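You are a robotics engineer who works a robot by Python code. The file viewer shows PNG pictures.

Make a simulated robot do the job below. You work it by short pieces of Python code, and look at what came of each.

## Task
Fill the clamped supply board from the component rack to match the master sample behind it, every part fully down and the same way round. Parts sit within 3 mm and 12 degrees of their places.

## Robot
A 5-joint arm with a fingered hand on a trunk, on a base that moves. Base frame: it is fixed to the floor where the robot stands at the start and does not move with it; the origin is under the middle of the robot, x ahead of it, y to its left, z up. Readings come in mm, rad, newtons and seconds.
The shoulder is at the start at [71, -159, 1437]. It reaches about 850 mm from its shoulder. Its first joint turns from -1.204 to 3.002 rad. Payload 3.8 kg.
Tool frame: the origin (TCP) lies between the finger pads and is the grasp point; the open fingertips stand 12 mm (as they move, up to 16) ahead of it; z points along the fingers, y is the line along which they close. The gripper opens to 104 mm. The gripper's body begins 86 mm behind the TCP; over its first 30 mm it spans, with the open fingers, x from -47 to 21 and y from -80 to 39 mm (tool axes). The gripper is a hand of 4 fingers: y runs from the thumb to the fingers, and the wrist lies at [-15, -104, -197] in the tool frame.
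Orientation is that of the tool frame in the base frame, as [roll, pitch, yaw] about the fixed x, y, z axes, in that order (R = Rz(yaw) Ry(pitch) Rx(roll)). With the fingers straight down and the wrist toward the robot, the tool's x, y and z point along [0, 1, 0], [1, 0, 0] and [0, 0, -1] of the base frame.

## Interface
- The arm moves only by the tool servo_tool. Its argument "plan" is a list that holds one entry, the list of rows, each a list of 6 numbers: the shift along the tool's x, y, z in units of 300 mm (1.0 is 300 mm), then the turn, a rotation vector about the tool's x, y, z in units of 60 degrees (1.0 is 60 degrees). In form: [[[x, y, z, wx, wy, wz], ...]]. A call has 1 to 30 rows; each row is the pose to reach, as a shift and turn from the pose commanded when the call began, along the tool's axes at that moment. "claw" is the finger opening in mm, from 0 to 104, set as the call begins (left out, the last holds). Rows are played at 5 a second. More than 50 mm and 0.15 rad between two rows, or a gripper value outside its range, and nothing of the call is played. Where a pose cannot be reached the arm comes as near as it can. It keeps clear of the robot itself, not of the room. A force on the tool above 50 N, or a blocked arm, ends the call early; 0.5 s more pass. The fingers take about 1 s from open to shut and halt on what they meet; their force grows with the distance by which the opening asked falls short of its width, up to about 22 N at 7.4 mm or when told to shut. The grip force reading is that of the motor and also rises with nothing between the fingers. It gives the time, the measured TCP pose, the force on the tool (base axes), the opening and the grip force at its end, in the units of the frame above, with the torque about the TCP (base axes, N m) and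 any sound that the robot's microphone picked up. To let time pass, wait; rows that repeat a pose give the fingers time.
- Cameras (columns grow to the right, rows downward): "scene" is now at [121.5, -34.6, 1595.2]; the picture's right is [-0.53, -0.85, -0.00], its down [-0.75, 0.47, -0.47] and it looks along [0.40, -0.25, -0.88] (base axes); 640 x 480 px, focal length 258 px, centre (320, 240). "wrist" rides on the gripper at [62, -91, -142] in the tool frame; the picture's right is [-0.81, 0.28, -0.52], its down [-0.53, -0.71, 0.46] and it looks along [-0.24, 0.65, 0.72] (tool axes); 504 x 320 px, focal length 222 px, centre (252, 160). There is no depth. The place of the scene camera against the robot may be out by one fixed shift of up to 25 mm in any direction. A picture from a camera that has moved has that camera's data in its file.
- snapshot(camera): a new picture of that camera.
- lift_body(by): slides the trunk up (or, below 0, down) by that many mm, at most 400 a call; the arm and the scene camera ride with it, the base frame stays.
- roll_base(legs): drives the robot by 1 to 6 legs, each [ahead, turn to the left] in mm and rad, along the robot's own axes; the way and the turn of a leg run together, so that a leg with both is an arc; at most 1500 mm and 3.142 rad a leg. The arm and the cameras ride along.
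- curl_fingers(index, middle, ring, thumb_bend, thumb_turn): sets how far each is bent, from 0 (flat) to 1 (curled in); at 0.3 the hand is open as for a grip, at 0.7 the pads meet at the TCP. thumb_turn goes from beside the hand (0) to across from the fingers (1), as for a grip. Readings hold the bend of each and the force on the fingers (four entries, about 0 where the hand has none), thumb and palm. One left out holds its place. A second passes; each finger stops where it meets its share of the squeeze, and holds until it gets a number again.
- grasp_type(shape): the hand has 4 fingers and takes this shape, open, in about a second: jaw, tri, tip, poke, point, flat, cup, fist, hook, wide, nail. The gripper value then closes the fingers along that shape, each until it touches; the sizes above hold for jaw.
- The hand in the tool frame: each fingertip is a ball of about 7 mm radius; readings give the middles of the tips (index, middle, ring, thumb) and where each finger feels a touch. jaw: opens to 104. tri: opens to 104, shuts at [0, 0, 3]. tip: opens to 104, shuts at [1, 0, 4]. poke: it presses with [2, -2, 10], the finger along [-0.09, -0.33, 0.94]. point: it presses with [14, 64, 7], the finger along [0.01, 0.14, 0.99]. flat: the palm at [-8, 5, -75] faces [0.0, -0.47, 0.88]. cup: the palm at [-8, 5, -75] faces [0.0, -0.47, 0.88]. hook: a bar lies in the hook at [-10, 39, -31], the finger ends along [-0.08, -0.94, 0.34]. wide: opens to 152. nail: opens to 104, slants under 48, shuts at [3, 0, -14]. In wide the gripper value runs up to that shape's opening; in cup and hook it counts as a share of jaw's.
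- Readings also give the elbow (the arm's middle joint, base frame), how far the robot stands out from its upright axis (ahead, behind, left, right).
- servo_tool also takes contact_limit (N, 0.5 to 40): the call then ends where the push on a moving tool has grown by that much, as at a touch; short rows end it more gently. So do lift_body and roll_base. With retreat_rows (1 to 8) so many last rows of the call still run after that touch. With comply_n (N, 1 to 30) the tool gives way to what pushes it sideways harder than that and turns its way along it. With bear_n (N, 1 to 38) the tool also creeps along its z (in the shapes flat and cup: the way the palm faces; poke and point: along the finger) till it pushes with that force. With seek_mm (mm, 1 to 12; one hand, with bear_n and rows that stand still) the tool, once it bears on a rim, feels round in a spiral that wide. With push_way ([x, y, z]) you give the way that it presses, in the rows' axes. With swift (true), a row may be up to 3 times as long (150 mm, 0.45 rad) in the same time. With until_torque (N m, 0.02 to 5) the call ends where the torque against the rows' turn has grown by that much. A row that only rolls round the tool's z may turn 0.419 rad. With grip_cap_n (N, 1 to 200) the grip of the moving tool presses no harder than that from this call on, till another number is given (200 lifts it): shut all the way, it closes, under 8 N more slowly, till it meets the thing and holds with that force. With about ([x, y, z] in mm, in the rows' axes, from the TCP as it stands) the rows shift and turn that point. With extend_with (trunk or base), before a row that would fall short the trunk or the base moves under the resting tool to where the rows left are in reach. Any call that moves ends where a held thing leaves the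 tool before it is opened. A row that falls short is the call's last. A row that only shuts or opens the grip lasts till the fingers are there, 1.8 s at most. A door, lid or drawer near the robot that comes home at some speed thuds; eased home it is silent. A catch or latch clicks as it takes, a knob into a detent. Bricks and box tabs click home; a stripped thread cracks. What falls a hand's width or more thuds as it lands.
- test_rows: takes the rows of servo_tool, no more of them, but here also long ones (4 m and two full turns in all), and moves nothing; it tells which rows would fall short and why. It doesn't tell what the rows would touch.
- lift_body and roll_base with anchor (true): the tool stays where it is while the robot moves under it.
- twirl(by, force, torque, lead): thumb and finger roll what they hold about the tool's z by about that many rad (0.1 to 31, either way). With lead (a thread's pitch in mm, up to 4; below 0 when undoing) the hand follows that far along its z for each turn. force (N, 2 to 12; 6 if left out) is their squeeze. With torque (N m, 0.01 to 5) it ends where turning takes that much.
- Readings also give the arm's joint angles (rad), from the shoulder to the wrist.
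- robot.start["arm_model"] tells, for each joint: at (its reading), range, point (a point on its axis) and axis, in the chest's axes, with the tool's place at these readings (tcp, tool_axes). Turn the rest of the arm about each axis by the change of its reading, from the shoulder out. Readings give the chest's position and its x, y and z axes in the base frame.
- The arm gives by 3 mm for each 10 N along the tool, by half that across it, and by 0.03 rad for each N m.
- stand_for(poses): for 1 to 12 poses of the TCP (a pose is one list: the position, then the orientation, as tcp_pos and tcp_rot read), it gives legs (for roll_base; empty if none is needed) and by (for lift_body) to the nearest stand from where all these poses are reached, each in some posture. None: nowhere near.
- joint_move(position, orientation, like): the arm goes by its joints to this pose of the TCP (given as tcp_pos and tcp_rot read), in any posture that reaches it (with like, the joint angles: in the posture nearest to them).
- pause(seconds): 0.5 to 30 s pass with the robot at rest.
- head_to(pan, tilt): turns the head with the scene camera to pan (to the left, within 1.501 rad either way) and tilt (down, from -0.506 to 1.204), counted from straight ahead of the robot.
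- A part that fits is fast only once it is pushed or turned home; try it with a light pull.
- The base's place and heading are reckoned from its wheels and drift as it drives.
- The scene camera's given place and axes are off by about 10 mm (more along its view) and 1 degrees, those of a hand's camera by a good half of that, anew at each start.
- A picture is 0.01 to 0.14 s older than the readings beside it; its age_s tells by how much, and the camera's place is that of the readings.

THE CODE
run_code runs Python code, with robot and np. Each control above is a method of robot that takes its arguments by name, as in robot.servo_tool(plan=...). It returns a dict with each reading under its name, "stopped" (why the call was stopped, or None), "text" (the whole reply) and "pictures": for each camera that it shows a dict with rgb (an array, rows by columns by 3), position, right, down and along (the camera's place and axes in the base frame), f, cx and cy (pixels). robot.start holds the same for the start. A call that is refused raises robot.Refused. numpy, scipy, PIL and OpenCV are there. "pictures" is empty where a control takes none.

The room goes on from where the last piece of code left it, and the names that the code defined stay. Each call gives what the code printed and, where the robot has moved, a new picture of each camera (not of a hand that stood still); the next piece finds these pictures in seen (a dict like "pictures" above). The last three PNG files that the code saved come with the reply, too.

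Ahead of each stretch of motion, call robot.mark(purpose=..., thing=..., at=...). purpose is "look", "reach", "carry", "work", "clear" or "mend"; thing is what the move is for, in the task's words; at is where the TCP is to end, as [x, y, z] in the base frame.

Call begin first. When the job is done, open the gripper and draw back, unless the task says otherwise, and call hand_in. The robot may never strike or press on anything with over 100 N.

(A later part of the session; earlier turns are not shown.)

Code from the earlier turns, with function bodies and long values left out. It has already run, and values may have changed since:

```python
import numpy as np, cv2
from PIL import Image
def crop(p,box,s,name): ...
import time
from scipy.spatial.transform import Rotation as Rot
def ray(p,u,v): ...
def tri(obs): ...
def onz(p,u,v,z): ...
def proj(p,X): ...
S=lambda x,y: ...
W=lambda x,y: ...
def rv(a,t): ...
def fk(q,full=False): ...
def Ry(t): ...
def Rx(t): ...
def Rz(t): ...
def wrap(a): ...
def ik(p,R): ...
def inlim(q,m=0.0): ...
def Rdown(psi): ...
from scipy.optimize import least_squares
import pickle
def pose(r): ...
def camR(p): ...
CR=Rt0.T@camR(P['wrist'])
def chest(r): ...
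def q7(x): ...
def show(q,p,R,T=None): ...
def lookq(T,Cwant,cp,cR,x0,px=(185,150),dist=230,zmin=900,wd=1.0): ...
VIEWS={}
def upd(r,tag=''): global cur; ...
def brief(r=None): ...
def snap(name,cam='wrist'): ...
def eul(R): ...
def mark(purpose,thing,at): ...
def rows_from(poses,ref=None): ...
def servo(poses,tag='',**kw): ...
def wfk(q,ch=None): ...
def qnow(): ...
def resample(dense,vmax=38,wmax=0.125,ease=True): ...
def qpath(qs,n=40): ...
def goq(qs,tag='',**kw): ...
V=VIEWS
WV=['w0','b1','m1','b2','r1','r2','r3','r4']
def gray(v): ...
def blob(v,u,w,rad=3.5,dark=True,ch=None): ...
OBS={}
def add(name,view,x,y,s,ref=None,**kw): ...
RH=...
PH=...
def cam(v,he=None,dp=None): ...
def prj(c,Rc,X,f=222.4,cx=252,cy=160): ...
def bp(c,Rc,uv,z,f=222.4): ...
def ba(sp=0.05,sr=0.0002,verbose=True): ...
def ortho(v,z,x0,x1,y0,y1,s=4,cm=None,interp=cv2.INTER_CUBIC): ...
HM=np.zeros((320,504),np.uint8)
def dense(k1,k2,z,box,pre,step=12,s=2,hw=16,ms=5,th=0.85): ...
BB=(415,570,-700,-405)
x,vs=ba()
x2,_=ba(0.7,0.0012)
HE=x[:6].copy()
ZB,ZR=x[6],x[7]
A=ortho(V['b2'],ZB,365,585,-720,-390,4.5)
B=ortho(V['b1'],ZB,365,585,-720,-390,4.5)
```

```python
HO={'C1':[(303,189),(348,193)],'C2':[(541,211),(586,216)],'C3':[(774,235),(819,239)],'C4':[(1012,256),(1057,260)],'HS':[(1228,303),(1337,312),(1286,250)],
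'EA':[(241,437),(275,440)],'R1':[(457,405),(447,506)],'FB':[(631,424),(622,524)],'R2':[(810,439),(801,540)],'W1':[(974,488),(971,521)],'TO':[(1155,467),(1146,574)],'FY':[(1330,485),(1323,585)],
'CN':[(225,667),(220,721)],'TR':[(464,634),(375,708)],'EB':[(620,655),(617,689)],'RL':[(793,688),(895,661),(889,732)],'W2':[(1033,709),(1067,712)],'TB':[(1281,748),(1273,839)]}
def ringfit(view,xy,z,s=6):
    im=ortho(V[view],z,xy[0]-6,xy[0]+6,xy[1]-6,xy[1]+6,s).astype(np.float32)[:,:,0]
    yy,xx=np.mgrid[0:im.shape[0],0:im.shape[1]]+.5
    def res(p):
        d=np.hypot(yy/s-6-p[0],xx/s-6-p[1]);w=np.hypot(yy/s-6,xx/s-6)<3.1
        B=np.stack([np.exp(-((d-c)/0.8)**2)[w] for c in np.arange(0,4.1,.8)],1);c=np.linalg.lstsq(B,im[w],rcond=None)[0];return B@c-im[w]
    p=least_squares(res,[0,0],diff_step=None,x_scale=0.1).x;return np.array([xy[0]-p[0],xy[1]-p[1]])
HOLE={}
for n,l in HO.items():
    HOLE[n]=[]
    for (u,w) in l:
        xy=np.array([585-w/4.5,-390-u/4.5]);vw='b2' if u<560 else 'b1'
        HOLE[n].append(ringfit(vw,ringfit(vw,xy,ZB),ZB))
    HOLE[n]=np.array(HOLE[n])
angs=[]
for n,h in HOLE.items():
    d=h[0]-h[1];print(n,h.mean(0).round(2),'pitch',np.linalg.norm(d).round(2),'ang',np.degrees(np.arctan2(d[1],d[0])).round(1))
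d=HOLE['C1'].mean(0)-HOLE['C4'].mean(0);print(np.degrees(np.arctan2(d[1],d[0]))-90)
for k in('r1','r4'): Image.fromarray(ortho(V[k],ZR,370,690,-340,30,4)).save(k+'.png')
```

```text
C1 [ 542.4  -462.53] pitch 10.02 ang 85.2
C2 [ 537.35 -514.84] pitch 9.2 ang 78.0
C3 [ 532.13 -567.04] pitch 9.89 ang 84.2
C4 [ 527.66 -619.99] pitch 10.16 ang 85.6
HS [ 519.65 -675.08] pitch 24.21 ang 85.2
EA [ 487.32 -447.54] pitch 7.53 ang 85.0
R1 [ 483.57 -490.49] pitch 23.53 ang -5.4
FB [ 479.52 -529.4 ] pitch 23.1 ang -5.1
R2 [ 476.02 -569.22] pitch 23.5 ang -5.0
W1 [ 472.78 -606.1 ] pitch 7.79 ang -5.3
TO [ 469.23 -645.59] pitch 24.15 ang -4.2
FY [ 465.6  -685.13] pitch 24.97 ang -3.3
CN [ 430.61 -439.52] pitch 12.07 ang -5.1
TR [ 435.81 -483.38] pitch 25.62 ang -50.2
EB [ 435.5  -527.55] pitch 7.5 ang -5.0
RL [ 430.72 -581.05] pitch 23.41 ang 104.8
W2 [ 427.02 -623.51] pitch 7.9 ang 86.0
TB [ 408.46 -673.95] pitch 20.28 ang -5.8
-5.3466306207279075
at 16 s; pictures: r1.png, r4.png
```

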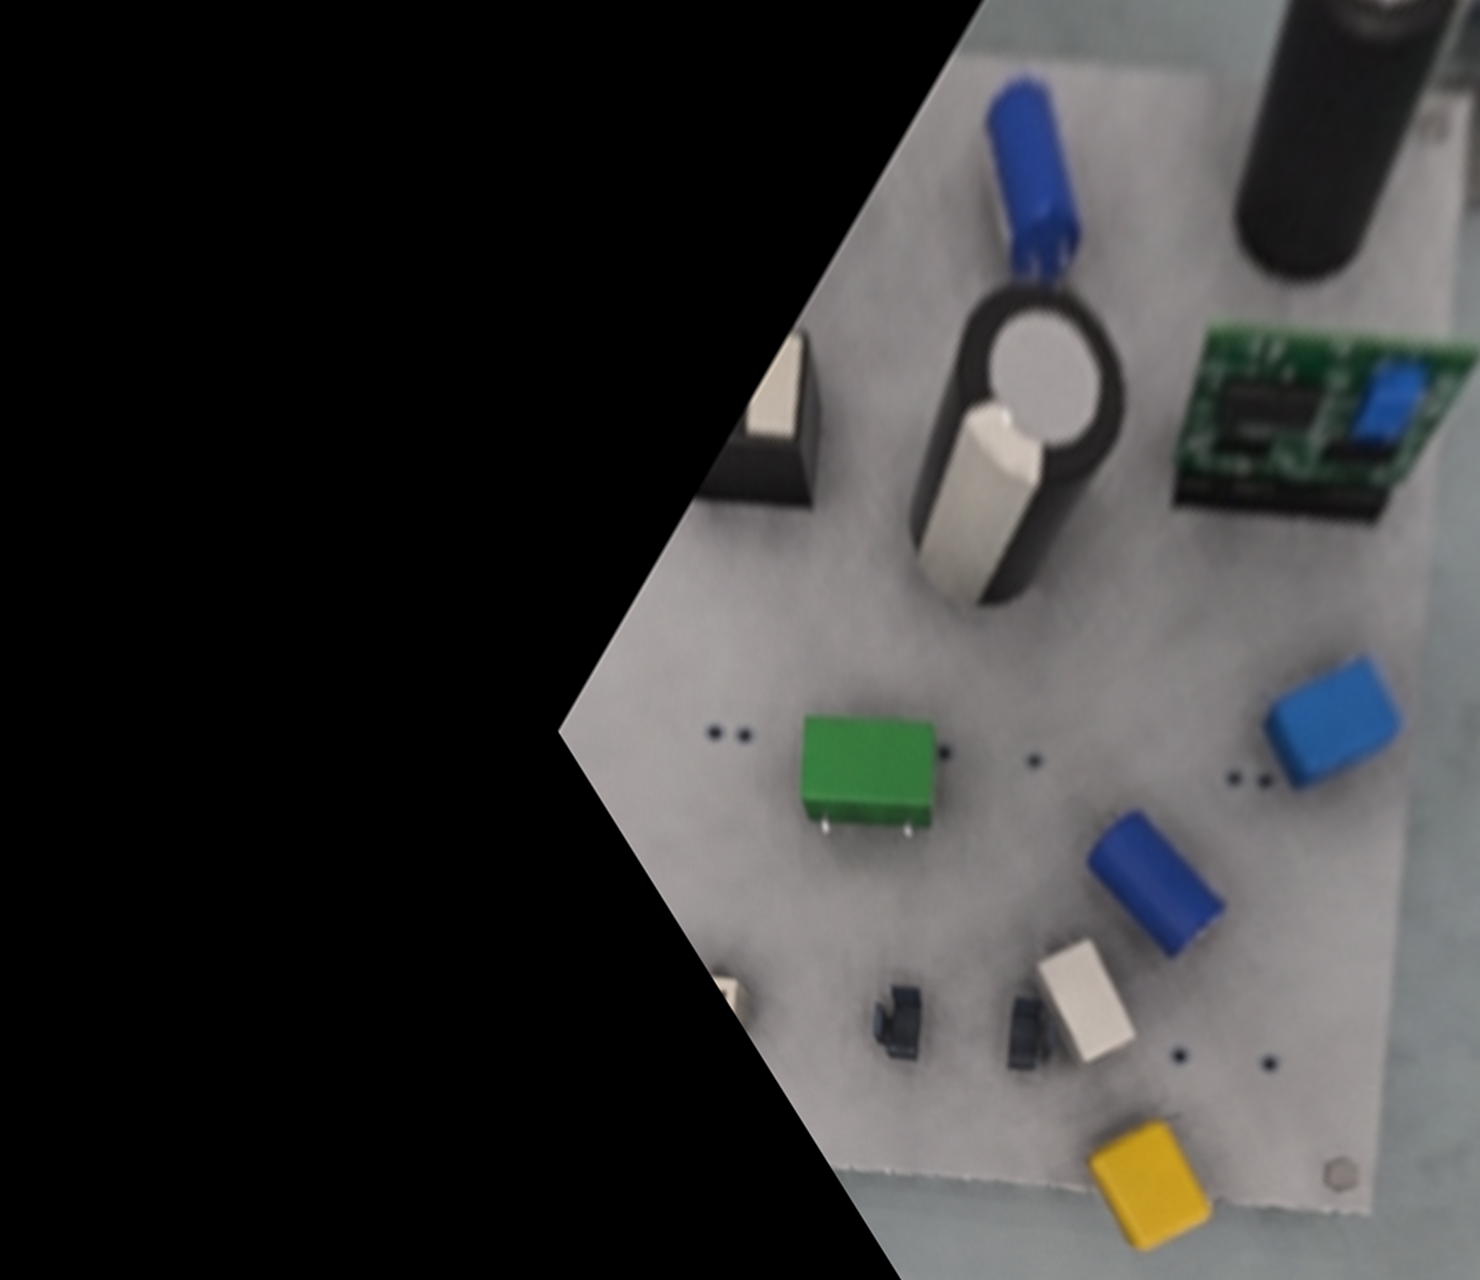

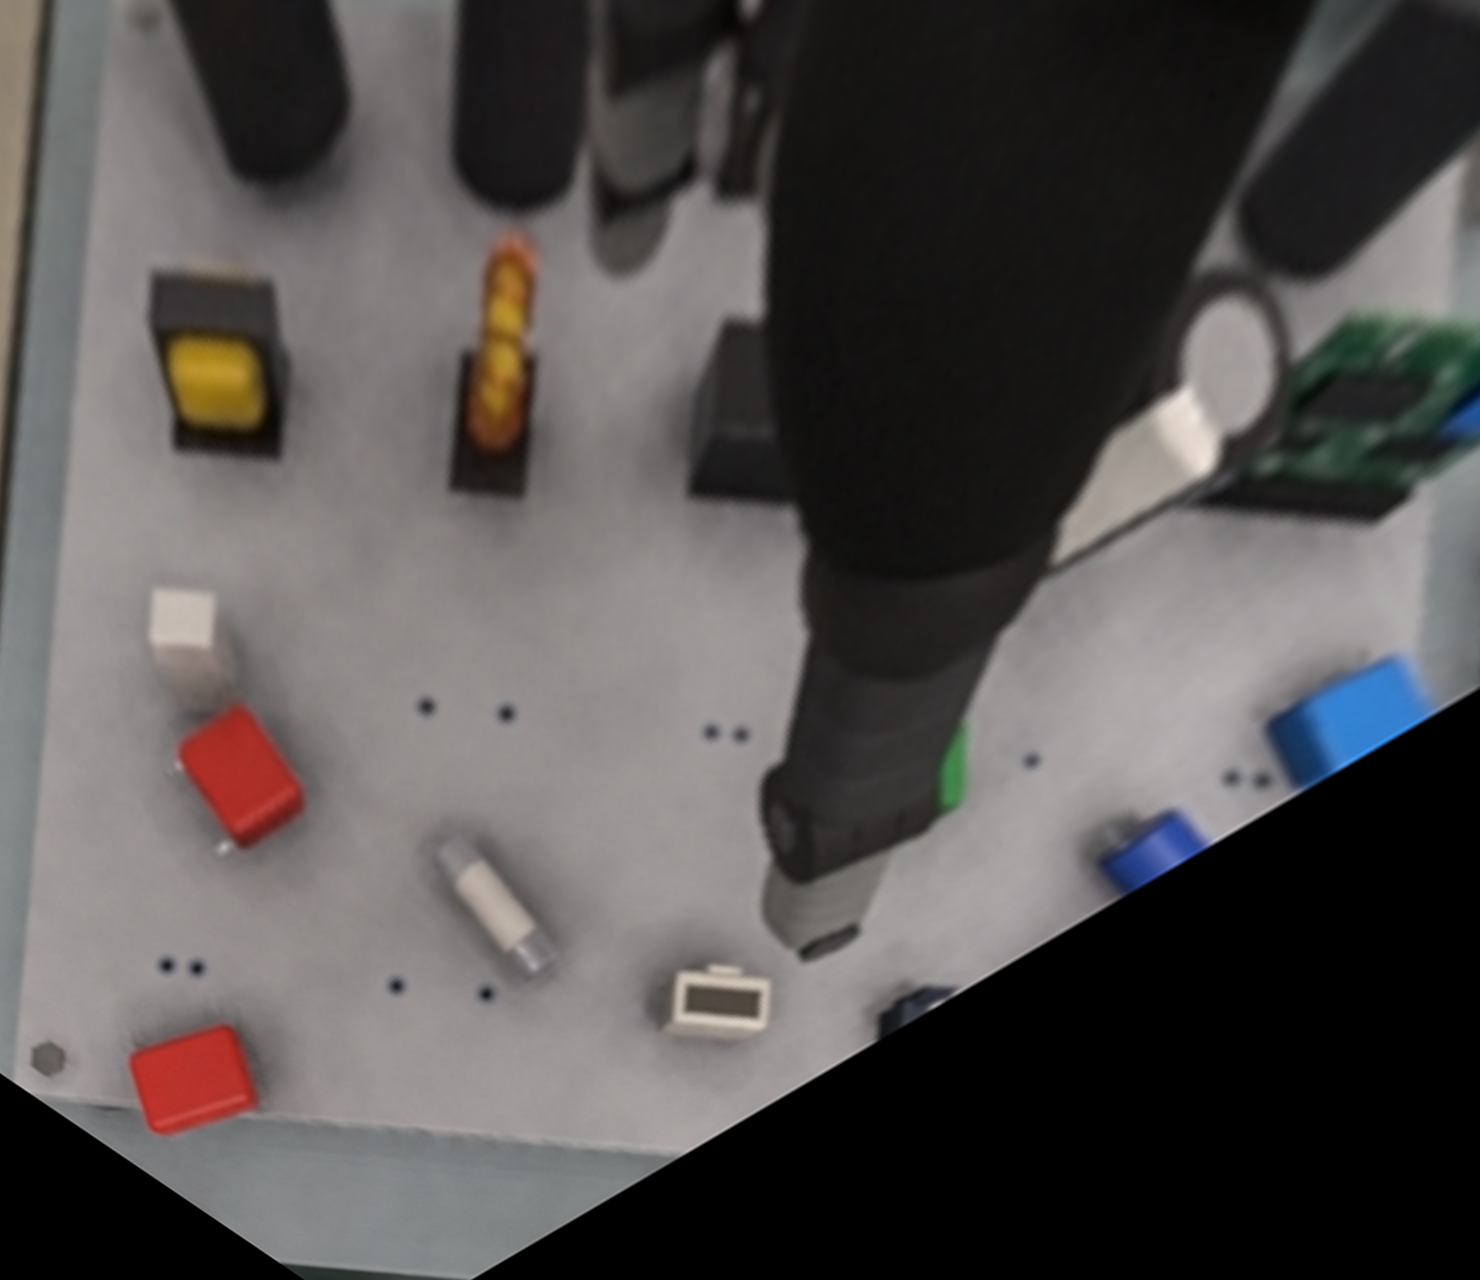

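```python
import os,shutil,sys
print(os.cpu_count(),shutil.which('gcc'),shutil.which('cc'))
src=r'''
# ---- vision: ray-cast primitives, photometric pose fit ----
def BOX(c,s,m,b=0.0,R=None): return dict(t='b',c=np.array(c,float),s=np.array(s,float)/2,m=m,b=b,R=R)
def CYL(c,r,h,m,ax=2,b=0.0): return dict(t='c',c=np.array(c,float),r=r,h=h/2,m=m,ax=ax,b=b)
def cast(prims,o,D):
    N=len(D);T=np.full(N,1e9,np.float32);M=np.full(N,-1);NN=np.zeros((N,3),np.float32)
    for p in prims:
        oo=(o-p['c']).astype(np.float32);rad=np.linalg.norm(p['s']) if p['t']=='b' else np.hypot(p['r'],p['h'])
        od=D@oo;idx=np.nonzero(oo@oo-od*od<rad*rad+1)[0]
        if not len(idx):continue
        d=D[idx]
        if p['t']=='b':
            s=p['s'];ns=[np.eye(3)];hs=[s]
            if p['b']>0:
                for i,j in((0,1),(0,2),(1,2)):
                    for sg in(1,-1):
                        n=np.zeros(3);n[i]=.7071;n[j]=sg*.7071;ns.append(n[None]);hs.append([(s[i]+s[j]-p['b'])*.7071])
            ns=np.concatenate(ns).astype(np.float32);hs=np.concatenate(hs).astype(np.float32)
            if p['R'] is not None: ns=(ns@p['R'].T).astype(np.float32)
            dn=d@ns.T;dn[np.abs(dn)<1e-7]=1e-7;on=ns@oo;tc=-on/dn;tw=hs/np.abs(dn)
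            k=(tc-tw).argmax(1);ar=np.arange(len(d));t0=(tc-tw)[ar,k];t1=(tc+tw).min(1);n=-ns[k]*np.sign(dn[ar,k])[:,None]
            hit=t0<t1
        else:
            a=p['ax'];i,j=[x for x in range(3) if x!=a]
            A=d[:,i]**2+d[:,j]**2+1e-12;B=d[:,i]*oo[i]+d[:,j]*oo[j];tc=-B/A
            q2=(oo[i]+tc*d[:,i])**2+(oo[j]+tc*d[:,j])**2;disc=(p['r']**2-q2)/A;sq=np.sqrt(np.maximum(disc,0))
            dz=np.where(np.abs(d[:,a])<1e-7,1e-7,d[:,a]);zc=-oo[a]/dz;zw=p['h']/np.abs(dz)
            t0=np.maximum(tc-sq,zc-zw);t1=np.minimum(tc+sq,zc+zw);hit=(disc>0)&(t0<t1)
            n=(oo+d*t0[:,None])/p['r'];n[:,a]=0;cap=zc-zw>tc-sq;n[cap]=0;n[cap,a]=-np.sign(dz[cap])
        hit&=(t0<T[idx])&(t0>0);ii=idx[hit];T[ii]=t0[hit];NN[ii]=n[hit]
        M[ii]=p['m'](o+d[hit]*t0[hit,None],n[hit]) if callable(p['m']) else p['m']
    return T,M,NN
def ppts(prims):
    out=[]
    for p in prims:
        if p['t']=='b':
            g=np.array([[a,b,c] for a in(-1,1) for b in(-1,1) for c in(-1,1)])*p['s']
            out.append(p['c']+(g if p['R'] is None else g@p['R'].T))
        else:
            t=np.linspace(0,6.283,13)[:-1];g=np.array([[p['r']*np.cos(a),p['r']*np.sin(a),h] for a in t for h in(-p['h'],p['h'])])
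            out.append(p['c']+np.roll(g,(p['ax']+1)%3,1))
    return np.concatenate(out)
def pins(l,n=4.0,m=9,r=0.6): return [CYL((x,y,-n/2),r,n,m) for x,y in l]
def m_ecap(d):
    r,h,ri,sw=d[:4];sx,sy=0,-1
    def m(X,n):
        s=(np.abs(X[:,0])<sw/2)&(X[:,1]<0);top=n[:,2]>.5;disc=top&(np.hypot(X[:,0],X[:,1])<ri)
        return np.where(disc,1,np.where(s&(n[:,2]>-.5),2,0))
    return [CYL((0,0,h/2),r,h,m),BOX((0,-r+1.0,h/2+.1),(sw,2.6,h),2)]+pins([(0,d[4]/2),(0,-d[4]/2)])
def m_film(d): return [BOX((0,0,d[2]/2),d[:3],0,b=1.0)]+pins([(11.25,0),(-11.25,0)])
def m_white(d): return [BOX((0,0,d[2]/2),d[:3],0)]+pins([(3.75,0),(-3.75,0)])
def m_term(d): return [BOX((0,0,d[2]/2),d[:3],lambda X,n:np.where((n[:,2]>.5)&(np.hypot((X[:,0]+5)%10-5,X[:,1])<3),1,0))]+pins([(10,0),(-10,0)])
def m_relay(d): return [BOX((0,0,d[2]/2),d[:3],lambda X,n:np.where((n[:,2]>.5)&(np.abs(X[:,0])<d[0]/2-1.2)&(X[:,1]>d[3])&(X[:,1]<d[4]),1,0))]
def m_trafo(d): return [BOX((0,0,d[2]/2),d[:3],0),BOX((0,0,d[5]/2),d[3:6],1),BOX((0,0,d[9]),d[6:9],2,b=3.0)]
def m_toro(d): return [BOX((0,0,d[2]/2),d[:3],0),CYL((0,0,d[5]),d[3],d[4],1,ax=1)]
def m_hs(d):
    w,t,h,fl,tw,tt,th=d[:7];x0=d[7]
    return [BOX((x0+t/2,0,h/2),(t,w,h),0)]+[BOX((x0+t+fl/2,y,h/2),(fl,1.6,h),0) for y in np.linspace(-w/2+.8,w/2-.8,6)]+[BOX((x0-tt/2,0,th/2),(tt,tw,th),1)]
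def m_conn(d): return [BOX((0,0,d[2]/2),d[:3],lambda X,n:np.where((n[:,2]>.5)&(np.abs(X[:,0])<d[3]/2)&(np.abs(X[:,1])<d[4]/2),1,0)),BOX((0,-d[1]/2-1,d[5]),(7,2.4,8),0)]
def m_card(d): return [BOX((0,0,d[2]/2+d[3]),(1.6,d[1],d[2]),0),BOX((-0.8-d[0]/2,d[4],d[5]),(d[0],9.5,9.5),1),BOX((-1.8,d[6],d[7]),(2,20,7),2)]
def m_fuse(d): return [CYL((0,0,0),d[0],d[1],lambda X,n:np.where(np.abs(X[:,1])<d[2]/2,0,1),ax=1)]
PSF=0.75
class Patch:
    def __init__(s,v,pts,cm=None,mask=None,pad=7,ss=3,bg=None):
        s.c,s.Rc=cm or cam(v);uv=prj(s.c,s.Rc,pts);H,W_=v['rgb'].shape[:2]
        s.x0,s.y0=np.maximum(np.floor(uv.min(0))-pad,0).astype(int);s.x1,s.y1=np.minimum(np.ceil(uv.max(0))+pad,[W_,H]).astype(int)
        s.ok=(s.x1-s.x0>pad+4)and(s.y1-s.y0>pad+4)
        if not s.ok:return
        s.im=v['rgb'][s.y0:s.y1,s.x0:s.x1].astype(np.float32);s.h,s.w=s.im.shape[:2];s.ss=ss
        yy,xx=(np.mgrid[0:s.h*ss,0:s.w*ss]+.5);rs=np.random.RandomState(0)
        xx=(xx+rs.uniform(-.5,.5,xx.shape))/ss+s.x0;yy=(yy+rs.uniform(-.5,.5,yy.shape))/ss+s.y0
        D=np.stack([(xx-252)/222.4,(yy-160)/222.4,np.ones_like(xx)],-1).reshape(-1,3);s.D=((D/np.linalg.norm(D,axis=1)[:,None])@s.Rc.T).astype(np.float32)
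        s.mask=np.ones((s.h,s.w),bool) if mask is None else ~mask[s.y0:s.y1,s.x0:s.x1].astype(bool)
        yy,xx=np.mgrid[0:s.h,0:s.w];u=xx/s.w*2-1;w=yy/s.h*2-1;s.poly=np.stack([u*0+1,u,w,u*u,u*w,w*w],-1).astype(np.float32);s.pad=pad
        s.bg=None if bg is None else bg[s.y0:s.y1,s.x0:s.x1].astype(np.float32)
    def render(s,prims,p,R):
        T,M,N=cast(prims,R.T@(s.c-p),s.D@R.astype(np.float32));return M.reshape(s.h*s.ss,-1),N.reshape(s.h*s.ss,-1,3)
    def dn(s,a): return cv2.GaussianBlur(cv2.resize(a.astype(np.float32),(s.w,s.h),interpolation=cv2.INTER_AREA),(0,0),PSF,borderType=cv2.BORDER_REPLICATE)
    def basis(s,prims,p,R,mats):
        M,N=s.render(prims,p,R);F=[];N1=np.concatenate([np.ones(M.shape+(1,),np.float32),N],-1)
        for m in mats: F.append(s.dn(N1*(M==m)[...,None]) if m!=9 else s.dn(M==m)[...,None])
        cov=s.dn(M>=0);b=(1-cov)[...,None];F.append(s.poly*b)
        F.append(np.stack([cv2.GaussianBlur(cov,(0,0),g) for g in(3,)],-1)*b)
        if s.bg is not None:F.append(s.bg/100*b)
        return np.concatenate(F,-1),cov
    def prep(s,prims,p,R,band):
        M,_=s.render(prims,p,R);s.mats=[m for m in np.unique(M) if m>=0]
        if not s.mats: s.sel=None;return
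        F,cov=s.basis(prims,p,R,s.mats);k=2*band+1
        s.sel=(cv2.dilate((cov>.4).astype(np.uint8),cv2.getStructuringElement(cv2.MORPH_ELLIPSE,(k,k)))>0)&s.mask
        if s.sel.sum()<40: s.sel=None;return
        s.wt=np.ones(s.sel.sum(),np.float32)
        for _ in range(2):
            r=s.solve(F,False);e=np.linalg.norm(r,axis=1);s.wt=1/np.sqrt(1+(e/(22 if band<5 else 50))**2)
    def solve(s,F,w=True):
        A=F[s.sel].astype(np.float64);y=s.im[s.sel];Aw=A*s.wt[:,None]
        s.co=np.linalg.solve(Aw.T@Aw+np.eye(A.shape[1])*2e-2,Aw.T@(y*s.wt[:,None]));r=A@s.co-y
        return r*s.wt[:,None] if w else r
    def res(s,prims,p,R): return s.solve(s.basis(prims,p,R,s.mats)[0]).ravel()
    def pic(s,prims,p,R,k=6,both=False):
        im=np.array(Image.fromarray(s.im.astype(np.uint8)).resize((s.w*k,s.h*k),Image.BICUBIC)).astype(np.float32);im=(255*(im/255)**0.75).astype(np.uint8);raw=im.copy()
        yy,xx=(np.mgrid[0:s.h*k,0:s.w*k]+.5)/k;D=np.stack([(xx+s.x0-252)/222.4,(yy+s.y0-160)/222.4,np.ones_like(xx)],-1).reshape(-1,3);D=((D/np.linalg.norm(D,axis=1)[:,None])@s.Rc.T@R).astype(np.float32)
        T,M,N=cast(prims,R.T@(s.c-p),D);M=M.reshape(s.h*k,-1);N=N.reshape(s.h*k,-1,3)
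        e=(M[1:,1:]!=M[:-1,1:])|(M[1:,1:]!=M[1:,:-1])|(np.abs(N[1:,1:]-N[:-1,1:]).sum(-1)>1.2)|(np.abs(N[1:,1:]-N[1:,:-1]).sum(-1)>1.2)
        im[1:,1:][e]=(0,255,255)
        return np.concatenate([raw,im],1) if both else im
def gnfit(fun,x0,step,patches,prior=None,its=10,bands=(6,6,5,4,4,3),sig=25.0):
    """fun(x)->(prims,p,R); prior(x)->residuals in sigmas"""
    x=np.array(x0,float);step=np.array(step,float);H=None
    for it in range(its):
        m=fun(x)
        for P_ in patches:P_.prep(*m,bands[min(it,len(bands)-1)])
        act=[P_ for P_ in patches if P_.sel is not None]
        def F(x):
            m=fun(x);return np.concatenate([P_.res(*m)/sig for P_ in act]+([np.asarray(prior(x),float)] if prior else []))
        r=F(x);J=np.stack([(F(x+e)-F(x-e))/2 for e in np.diag(step)],1);H=J.T@J
        d=-np.linalg.solve(H+np.eye(len(x))*1e-2,J.T@r);d*=min(1,8/np.abs(d).max())
        c=[((F(x+a*d*step)**2).sum(),a) for a in(.5,1,2)]+[(r@r,0)];a=min(c)[1];x=x+a*d*step
        if it>=len(bands) and np.abs(a*d).max()<0.15:break
    return x,np.sqrt(np.diag(np.linalg.inv(H+np.eye(len(x))*1e-4)))*step,float(np.sqrt((r**2).mean())*sig)
def sheet(ims,name,W_=1500,labels=None):
    rows=[];row=[];w=0
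    for i,im in enumerate(ims):
        im=np.ascontiguousarray(im)
        if labels: cv2.putText(im,str(labels[i]),(2,14),0,.5,(255,255,0),1)
        if w+im.shape[1]>W_ and row: rows.append(row);row=[];w=0
        row.append(im);w+=im.shape[1]+3
    rows.append(row);H=sum(max(i.shape[0] for i in r)+3 for r in rows);Wm=max(sum(i.shape[1]+3 for i in r) for r in rows);o=np.zeros((H,Wm,3),np.uint8);y=0
    for r in rows:
        x=0
        for i in r:o[y:y+i.shape[0],x:x+i.shape[1]]=i;x+=i.shape[1]+3
        y+=max(i.shape[0] for i in r)+3
    Image.fromarray(o).save(name)
def RV(v):return Rot.from_rotvec(v).as_matrix()
'''
open('vis.py','w').write(src);exec(src)
BA=np.radians(-5.05)
def T3(*a): 
    cs=[]
    for k,x,y in a:
        c,Rc=cam(V[k]);cs.append((dict(position=c,right=Rc[:,0],down=Rc[:,1],along=Rc[:,2],f=222.4,cx=252,cy=160),x/4.5,y/4.5))
    x,e=tri(cs);return x.round(1),np.round(e,1)
print('capA top',T3(('r3',745,535),('r4',1133,303)))
print('capB top',T3(('r3',933,808),('r4',1270,500),('r2',185,35)))
print('capC top',T3(('r1',835,230),('r2',447,1050),('r4',1440,1068)))
print('capD top',T3(('r1',1162,225),('r2',1003,836)))
print('relay',T3(('r2',307,688),('r3',900,1309),('r1',652,15)),T3(('r2',133,556),('r3',810,1195)))
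print('hs',T3(('r2',407,338),('r3',1008,990)),T3(('r2',447,484),('r3',990,1090)))
print('trafo',T3(('r3',380,680),('r4',928,397)),T3(('r3',350,883),('r4',910,540)),T3(('r3',256,768),('r4',848,466)))
print('toro',T3(('r3',532,1155),('r4',1036,725)),T3(('r3',472,1079),('r4',997,677)),T3(('r3',630,970),('r4',1063,624)))
print('card',T3(('r1',968,315),('r2',693,1035)),T3(('r1',1119,470),('r2',908,1196)),T3(('r1',1060,455),('r2',822,1175)),T3(('r1',886,393),('r2',620,1060)))
```

```text
2 None None
capA top (array([660.6, -28.3, 874.1]), array([0.5, 0.5]))
capB top (array([653.7, -98.3, 874.1]), array([0.8, 0.7, 1.2]))
capC top (array([ 546.6, -225.7,  876.9]), array([0.3, 0.5, 0.3]))
capD top (array([ 636.7, -294.6,  873.6]), array([0.1, 0.1]))
relay (array([ 588.8, -174.6,  843.2]), array([0.6, 0.5, 0.5])) (array([ 591.2, -143.6,  844.5]), array([0., 0.]))
hs (array([ 646.5, -144.1,  859.8]), array([0.3, 0.3])) (array([ 637. , -163.3,  840.6]), array([0.1, 0.1]))
trafo (array([597.3, -14.7, 845.2]), array([0.3, 0.3])) (array([575.8, -40.1, 825.4]), array([0.5, 0.5])) (array([578.1, -13.8, 823.9]), array([0.1, 0.1]))
toro (array([ 566.4, -100.9,  824.4]), array([0.7, 0.7])) (array([568.3, -83.2, 823.4]), array([0., 0.])) (array([601.9, -86.1, 822.8]), array([0.6, 0.6]))
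card (array([ 568.4, -261.1,  863.2]), array([0.6, 0.6])) (array([ 562. , -315.4,  866.8]), array([0.2, 0.2])) (array([ 559.1, -301. ,  858.3]), array([0.6, 0.6])) (array([ 564.5, -262.8,  823.8]), array([0.4, 0.4]))
at 16 s; pictures: none, as the robot has not moved
```

```python
RVW=['r1','r2','r3','r4'];PARTS={}
def B3(k,x,y,z):return bp(*cam(V[k]),np.array([x,y])/4.5,z)
def fitpart(name,mk,d0,pos,yaw,views,lie=False,free=None,tilt=False,roll=None,its=9):
    d0=np.array(d0,float);free=list(range(len(d0))) if free is None else free
    def unp(x):
        d=d0.copy();d[free]=x[6:];R=Rz(x[3])
        if lie: R=R@Rx(np.pi/2+x[4])@Rz(x[5])
        else: R=RV([x[4],x[5],0])@R
        return d,x[:3].copy(),R
    def fun(x):d,p,R=unp(x);return mk(d),p,R
    x0=np.r_[pos,np.radians(yaw),0,np.radians(roll or 0),d0[free]]
    m=fun(x0);pts=ppts(m[0])@m[2].T+m[1]
    Ps=[Patch(V[k],pts,mask=HM) for k in views];vs=[k for k,P_ in zip(views,Ps) if P_.ok];Ps=[P_ for P_ in Ps if P_.ok]
    def prior(x):
        pr,p,R=fun(x);low=(ppts([a for a in pr if a['m']!=9])@R.T+p)[:,2].min()
        return np.r_[(low-ZR)/(3 if tilt else 0.1),x[4]/(.5 if tilt else .005),(x[5]-x0[5])/(.5 if tilt or roll is not None else .005),(x[6:]-x0[6:])/2]
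    x,sd,rms=gnfit(fun,x0,np.r_[.2,.2,.2,.015,.015,.015,[.25]*len(free)],Ps,prior,its=its)
    d,p,R=unp(x);PARTS[name]=dict(mk=mk,d=d,p=p,R=R)
    print(name,'p',p.round(1),'ang',np.degrees(x[3:6]).round(1),'d',d.round(1),'sd',sd[:3].round(2),np.degrees(sd[3:6]).round(1),'rms',round(rms,1))
    return [P_.pic(mk(d),p,R,k=4) for P_ in Ps]
t=time.time();ims=[]
ims+=fitpart('CA',m_ecap,[16,50,10.5,12,10],[660,-28,ZR],85,['r3','r4'],free=[0,1,2,3])
ims+=fitpart('CB',m_ecap,[16,50,10.5,12,10],[654,-98,ZR],-5,['r2','r3','r4'],free=[0,1,2,3])
ims+=fitpart('CD',m_ecap,[16,50,10.5,12,10],[637,-294.6,ZR],-5,['r1','r2'],free=[0,1,2,3])
ims+=fitpart('CC',m_ecap,[16,50,10.5,12,10],[551,-220,ZR+2],-125,['r1','r2'],free=[0,1,2,3],tilt=True)
ims+=fitpart('RL',m_relay,[26,31,20,4,14],[577,-159,ZR],175,['r1','r2','r3'])
ims+=fitpart('TR',m_trafo,[26,26,2.5,12,26,21.5,25,19,15,11],[590,-28,ZR],-5,['r3','r4'])
print(time.time()-t);sheet(ims,'a.png')
```

```text
CA p [658.2 -32.9 824.8] ang [78.7 -3.2 -0.5] d [14.7 52.1 10.1 13.9 10. ] sd [0.12 0.11 0.1 ] [0.7 0.1 0.2] rms 7.2
CB p [653.  -98.7 824.2] ang [-5.5  0.8 -0.1] d [16.4 50.8 11.1 14.1 10. ] sd [0.06 0.05 0.07] [0.2 0.1 0.1] rms 5.3
CD p [ 636.  -295.1  823.9] ang [-5.2  0.4  0.7] d [17.  49.  11.7 14.6 10. ] sd [0.08 0.07 0.08] [0.5 0.1 0.1] rms 5.4
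CC p [ 546.9 -215.8  831.3] ang [-133.6   13.2    0.4] d [12.7 45.7 11.   9.9 10. ] sd [0.06 0.07 0.12] [0.2 0.1 0.1] rms 7.7
RL p [ 577.2 -158.   824.1] ang [174.9  -0.3  -0.1] d [25.2 30.7 21.8  3.6 14.3] sd [0.06 0.05 0.08] [0.1 0.2 0.2] rms 4.2
TR p [589.4 -28.3 824. ] ang [-5.  -0.3  0.4] d [26.1 26.9  2.1 12.4 27.7 23.4 25.8 20.1 15.6 12.8] sd [0.07 0.05 0.09] [0.2 0.2 0.2] rms 5.1
50.14645481109619
at 16 s; pictures: a.png
```

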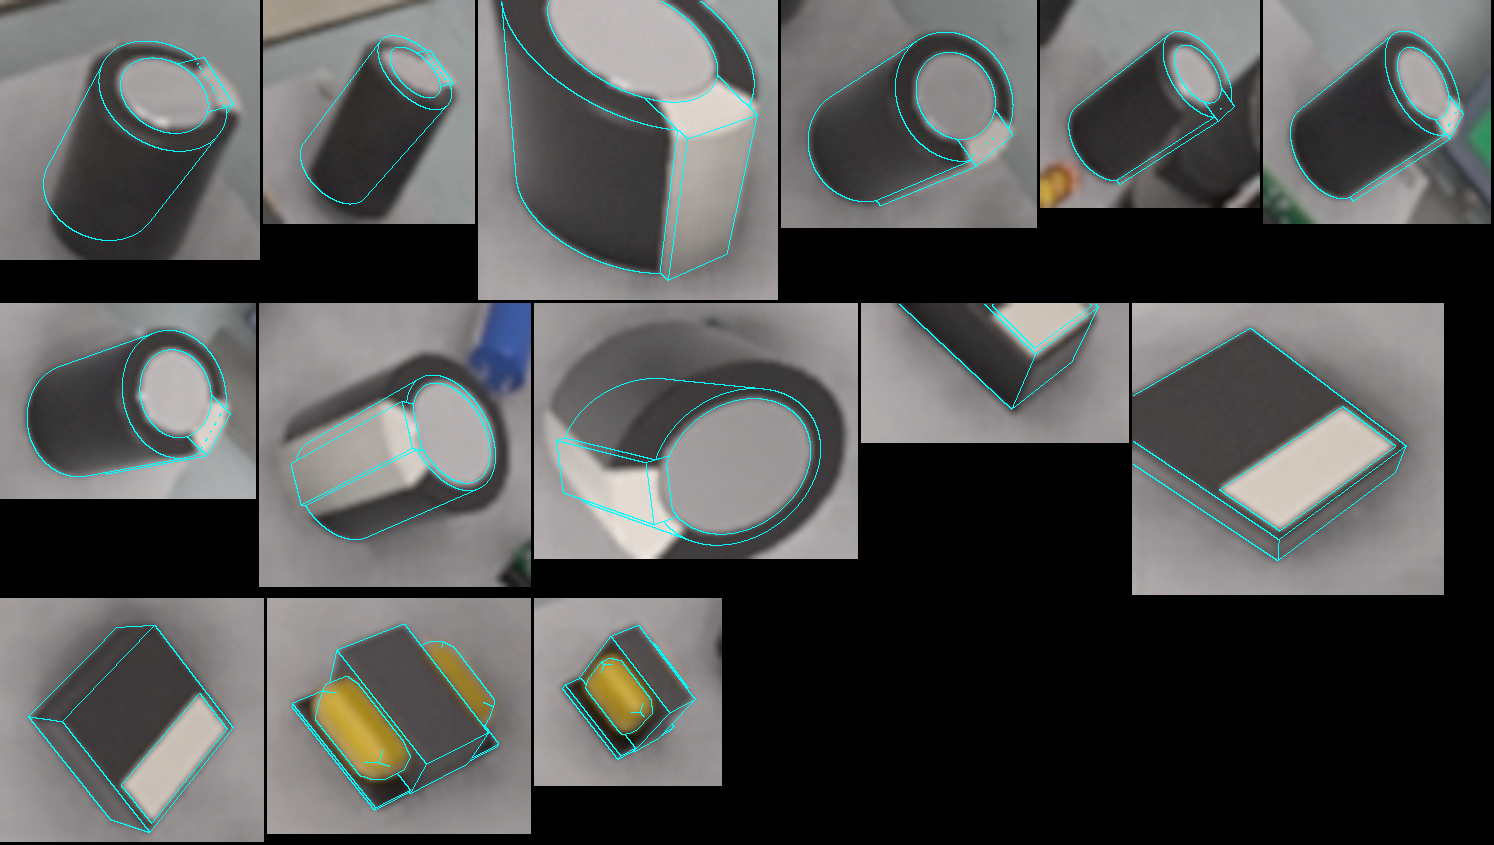

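```python
def fitpart(name,mk,d0,pos,yaw,views,lie=False,free=None,tilt=False,roll=None,its=9,t0=(0,0),k=4):
    d0=np.array(d0,float);free=list(range(len(d0))) if free is None else free
    def unp(x):
        d=d0.copy();d[free]=x[6:];R=Rz(x[3])
        if lie: R=R@Rx(np.pi/2+x[4])@Rz(x[5])
        else: R=RV([x[4],x[5],0])@R
        return d,x[:3].copy(),R
    def fun(x):d,p,R=unp(x);return mk(d),p,R
    x0=np.r_[pos,np.radians(yaw),np.radians(t0[0]),np.radians(roll or t0[1]),d0[free]]
    m=fun(x0);pts=ppts(m[0])@m[2].T+m[1]
    Ps=[Patch(V[k],pts,mask=HM) for k in views];Ps=[P_ for P_ in Ps if P_.ok]
    def prior(x):
        pr,p,R=fun(x);low=(ppts([a for a in pr if a['m']!=9])@R.T+p)[:,2].min()
        return np.r_[(low-ZR)/(.3 if tilt else 0.05),x[4]/(.5 if tilt else .002),(x[5]-x0[5])/(.5 if tilt or roll is not None else .002),(x[6:]-x0[6:])/2]
    x,sd,rms=gnfit(fun,x0,np.r_[.2,.2,.2,.015,.015,.015,[.25]*len(free)],Ps,prior,its=its)
    d,p,R=unp(x);PARTS[name]=dict(mk=mk,d=d,p=p,R=R)
    print(name,'p',p.round(1),'ang',np.degrees(x[3:6]).round(1),'d',d.round(1),'sd',sd[:3].round(2),np.degrees(sd[3:6]).round(1),'rms',round(rms,1))
    return [P_.pic(mk(d),p,R,k=k) for P_ in Ps]
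DB=[16.9,50,11.4,14.3,10];ims=[]
ims+=fitpart('CA',m_ecap,DB,[661,-39,ZR+3.5],85,['r3','r4'],free=[],tilt=True,t0=(-12,0),k=3)
ims+=fitpart('CC',m_ecap,DB,[552,-216,ZR+3.5],-120,['r1','r2'],free=[],tilt=True,t0=(11,-6),k=3)
fitpart('CB',m_ecap,DB,[653,-98.7,ZR],-5,['r2','r3'],free=[]);fitpart('CD',m_ecap,DB,[636,-295,ZR],-5,['r1','r2'],free=[])
ims+=fitpart('TO',m_toro,[35,18,1.5,15,11,17],[584,-93.5,ZR],-5,['r3','r4'])
ims+=fitpart('HS',m_hs,[38,3,35,10,28,5,22,-4],[646,-163,ZR],-5,['r2','r3'])
ims+=fitpart('CN',m_conn,[21,12,15,17,7,11],[438.5,-148,ZR],85,['r4','r1'],k=5)
ims+=fitpart('WA',m_white,[13,13,25],[520,-21,ZR],85,['r4'],k=5)
ims+=fitpart('CD2',m_card,[5,54,36,5,-13,34,8,26],[566,-288,ZR],-5,['r1','r2'])
sheet(ims,'a.png')
```

```text
CA p [654.2 -42.7 827.3] ang [ 72.4 -15.4   6.4] d [16.9 50.  11.4 14.3 10. ] sd [0.11 0.06 0.11] [0.4 0.1 0.1] rms 4.5
CC p [ 553.9 -214.5  827.4] ang [-121.2   13.3   -7.9] d [16.9 50.  11.4 14.3 10. ] sd [0.04 0.04 0.05] [0.1 0.1 0.1] rms 6.1
CB p [653.2 -98.8 824.2] ang [-7.   0.2  0.2] d [16.9 50.  11.4 14.3 10. ] sd [0.05 0.05 0.04] [0.2 0.1 0.1] rms 5.5
CD p [ 635.9 -295.1  823.8] ang [-5.6 -0.2  0.1] d [16.9 50.  11.4 14.3 10. ] sd [0.06 0.06 0.04] [0.4 0.1 0.1] rms 5.7
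TO p [583.4 -93.4 824. ] ang [-4.5  0.3 -0.1] d [33.9 19.4  1.4 16.   8.6 18.2] sd [0.07 0.04 0.05] [0.2 0.1 0.1] rms 7.1
HS p [ 645.8 -163.7  824. ] ang [-4.5  0.   0. ] d [40.4  3.7 36.1  9.6 31.8  4.  24.  -2.5] sd [0.18 0.07 0.05] [0.2 0.1 0.1] rms 6.7
CN p [ 438.6 -148.3  824. ] ang [85.4 -0.   0. ] d [19.9 10.4  9.1 15.7  9.1  5. ] sd [0.05 0.07 0.05] [0.3 0.1 0.1] rms 6.9
WA p [524.2 -19.6 824. ] ang [87.5 -0.  -0. ] d [14.3 12.9 16.2] sd [0.32 0.16 0.05] [1.  0.1 0.1] rms 4.9
CD2 p [ 564.8 -287.7  823.5] ang [-5.5 -0.   0.2] d [  5.4  53.8  41.9   0.5 -14.6  32.8  10.5  29.9] sd [0.07 0.09 0.22] [0.1 0.1 0.1] rms 8.2
at 16 s; pictures: a.png
```

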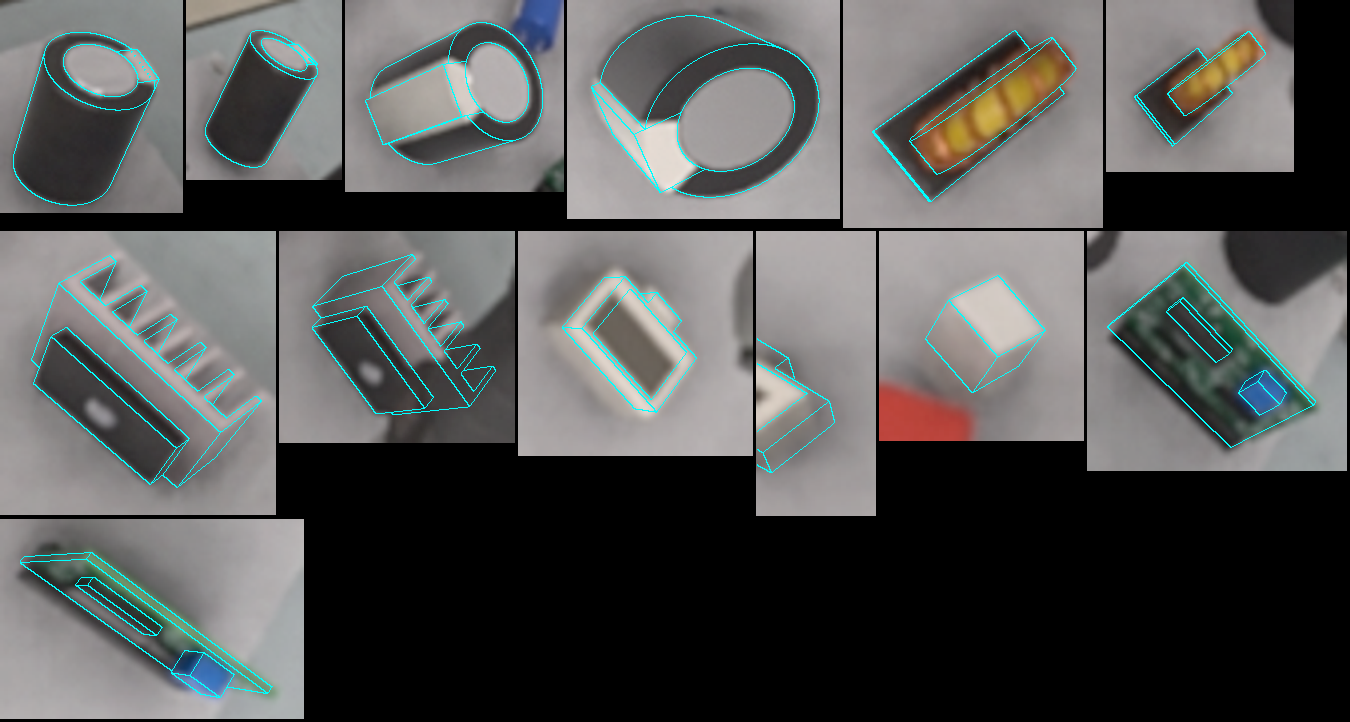

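```python
def liepos(c,head,H,T):
    h=np.radians(head);return np.r_[c[:2]+np.array([np.cos(h),np.sin(h)])*H/2,ZR+T/2]
ims=[];DF=[26,11,20]
ims+=fitpart('FB',m_film,DF,liepos(B3('r1',925,635,ZR+6),32,20,11),32-90,['r1','r2','r4'],lie=True,k=5)
ims+=fitpart('FY',m_film,DF,liepos(B3('r1',508,995,ZR+6),-60,20,11),-60-90,['r1'],lie=True,free=[0,2],k=5)
ims+=fitpart('RA',m_film,DF,liepos(B3('r4',650,670,ZR+6),125,20,11),125-90,['r4'],lie=True,k=5)
ims+=fitpart('RB',m_film,DF,liepos(B3('r4',228,858,ZR+6),18,20,11),18-90,['r4'],lie=True,k=5)
ims+=fitpart('TB',m_term,[30,11,18],liepos(B3('r1',447,367,ZR+6),177,18,11),177-90,['r1','r4'],lie=True,k=5)
ims+=fitpart('WB',m_white,[13,13,24],liepos(B3('r1',560,745,ZR+7),27,24,13),27-90,['r1'],lie=True,k=5)
DS=[8,28,5.4,7,7.5]
ims+=fitpart('E1',m_ecap,DS,liepos(B3('r1',703,670,ZR+8),42,28,16),42-90,['r1','r4'],lie=True,free=[0,1],roll=0.1,k=5)
ims+=fitpart('E2',m_ecap,DS,liepos(B3('r2',688,700,ZR+8),195,28,16),195-90,['r1','r2','r3'],lie=True,free=[0,1],roll=60,k=5)
sheet(ims,'a.png')
```

```text
FB p [ 514.  -295.8  829.5] ang [-63.6   0.    0. ] d [26.1 11.  19.3] sd [0.06 0.08 0.07] [0.2 0.1 0.1] rms 4.7
FY p [ 398.  -264.4  829.5] ang [-151.9    0.     0. ] d [25.9 11.  20. ] sd [0.09 0.11 0.05] [0.3 0.1 0.1] rms 4.4
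RA p [487.3 -23.1 828.6] ang [33.4 -0.   0. ] d [26.3  9.2 19.8] sd [0.16 0.12 0.21] [0.4 0.1 0.1] rms 4.4
RB p [428.2 -16.9 829.3] ang [-72.8  -0.    0. ] d [25.3 10.7 19.2] sd [0.09 0.1  0.14] [0.3 0.1 0.1] rms 4.4
TB p [ 483.7 -187.4  829.4] ang [86.8 -0.  -0. ] d [30.5 11.  20.4] sd [0.1  0.07 0.13] [0.3 0.1 0.1] rms 3.7
WB p [ 449.3 -235.6  829.4] ang [-64.   0.   0.] d [11.7 11.  24.8] sd [0.11 0.06 0.15] [0.2 0.1 0.1] rms 3.7
E1 p [ 476.8 -246.6  832.4] ang [-47.7  -0.   -3. ] d [ 8.  30.5  5.4  7.   7.5] sd [0.11 0.15 0.14] [0.4 0.1 2.8] rms 4.4
E2 p [ 620.2 -231.   832. ] ang [103.1   0.   69.8] d [ 8.1 31.4  5.4  7.   7.5] sd [0.13 0.09 0.09] [0.3 0.1 1.9] rms 4.7
at 16 s; pictures: a.png
```

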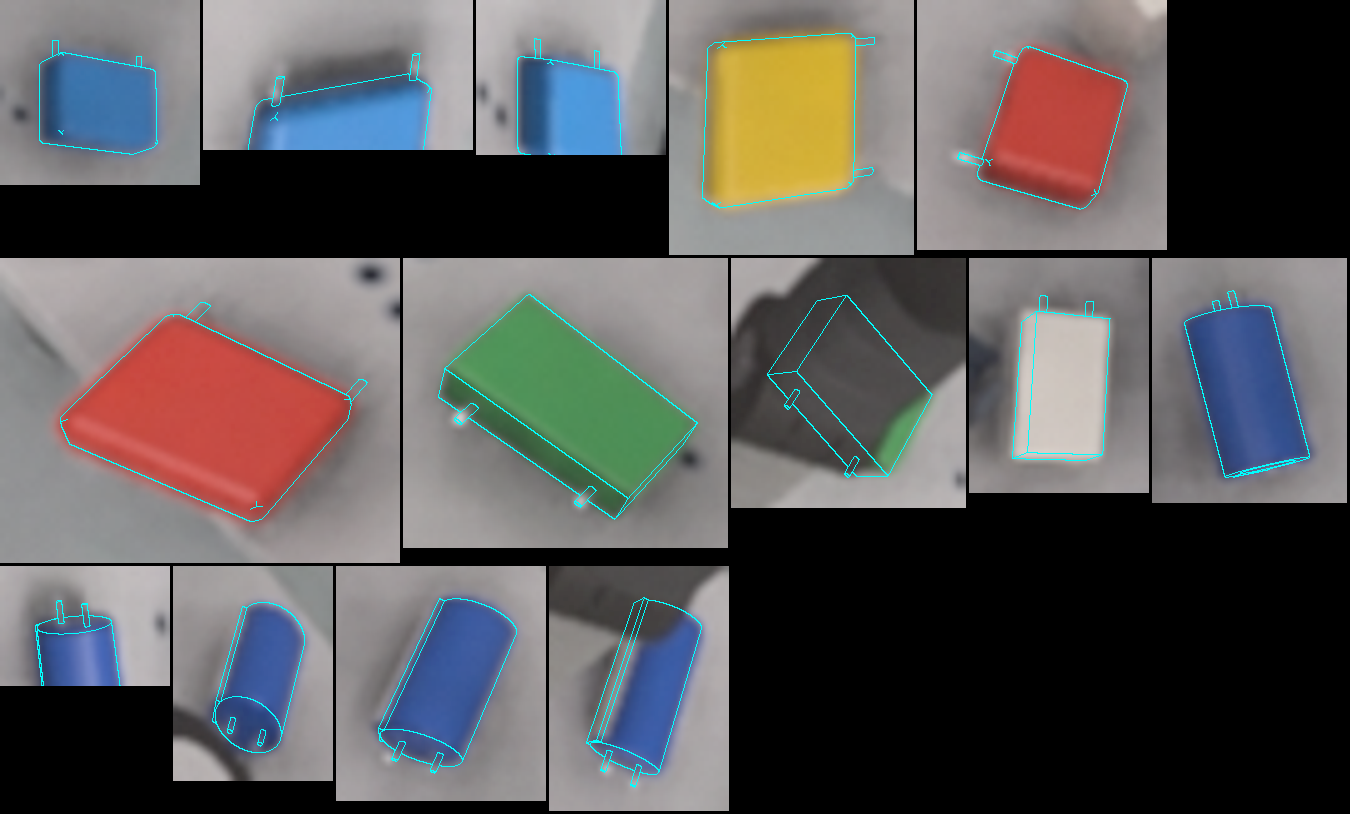

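```python
np.set_printoptions(precision=0)
s0=V['s0']
for z in (100,200,300): print(z,[onz(s0,*u,z)[:2] for u in [(272,412),(281,374),(320,349),(362,359),(372,372)]])
print('edge',[bp(*cam(V['r1']),np.array(u)/4.5,790)[:2] for u in [(0,1062),(1080,1435)]],[bp(*cam(V['b2']),np.array(u)/4,790)[:2] for u in [(0,1175),(1300,1135)]])
print('legs',[onz(s0,*u,0)[:2] for u in [(277,342),(396,281),(506,217)]],'stripe',[onz(s0,*u,0)[:2] for u in [(100,432),(330,297)]])
np.set_printoptions(precision=2)
def cr(v,box,k,g=0.7):
    im=np.array(Image.fromarray(v['rgb']).crop(box).resize((int((box[2]-box[0])*k),int((box[3]-box[1])*k)),Image.BICUBIC));return (255*(im/255.)**g).astype(np.uint8)
sheet([cr(s0,(220,220,470,430),3),cr(V['m1'],(170,45,265,185),4.5),cr(V['b2'],(220,0,300,50),5),cr(V['w0'],(5,25,45,70),7),cr(V['r1'],(45,120,180,190),4),cr(V['r1'],(290,0,400,100),3)],'a.png')
```

```text
100 [array([122., 241.]), array([243., 127.]), array([ 237., -107.]), array([  78., -269.]), array([   1., -276.])]
200 [array([122., 222.]), array([235., 116.]), array([ 230., -102.]), array([  81., -253.]), array([  10., -260.])]
300 [array([122., 204.]), array([227., 105.]), array([222., -97.]), array([  84., -237.]), array([  18., -244.])]
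edge [array([ 358., -199.]), array([ 335., -469.])] [array([ 338., -443.]), array([  269., -1194.])]
legs [array([409.,  79.]), array([ 328., -744.]), array([  278., -1751.])] stripe [array([ 506., 1029.]), array([ 467., -325.])]
at 16 s; pictures: a.png
```

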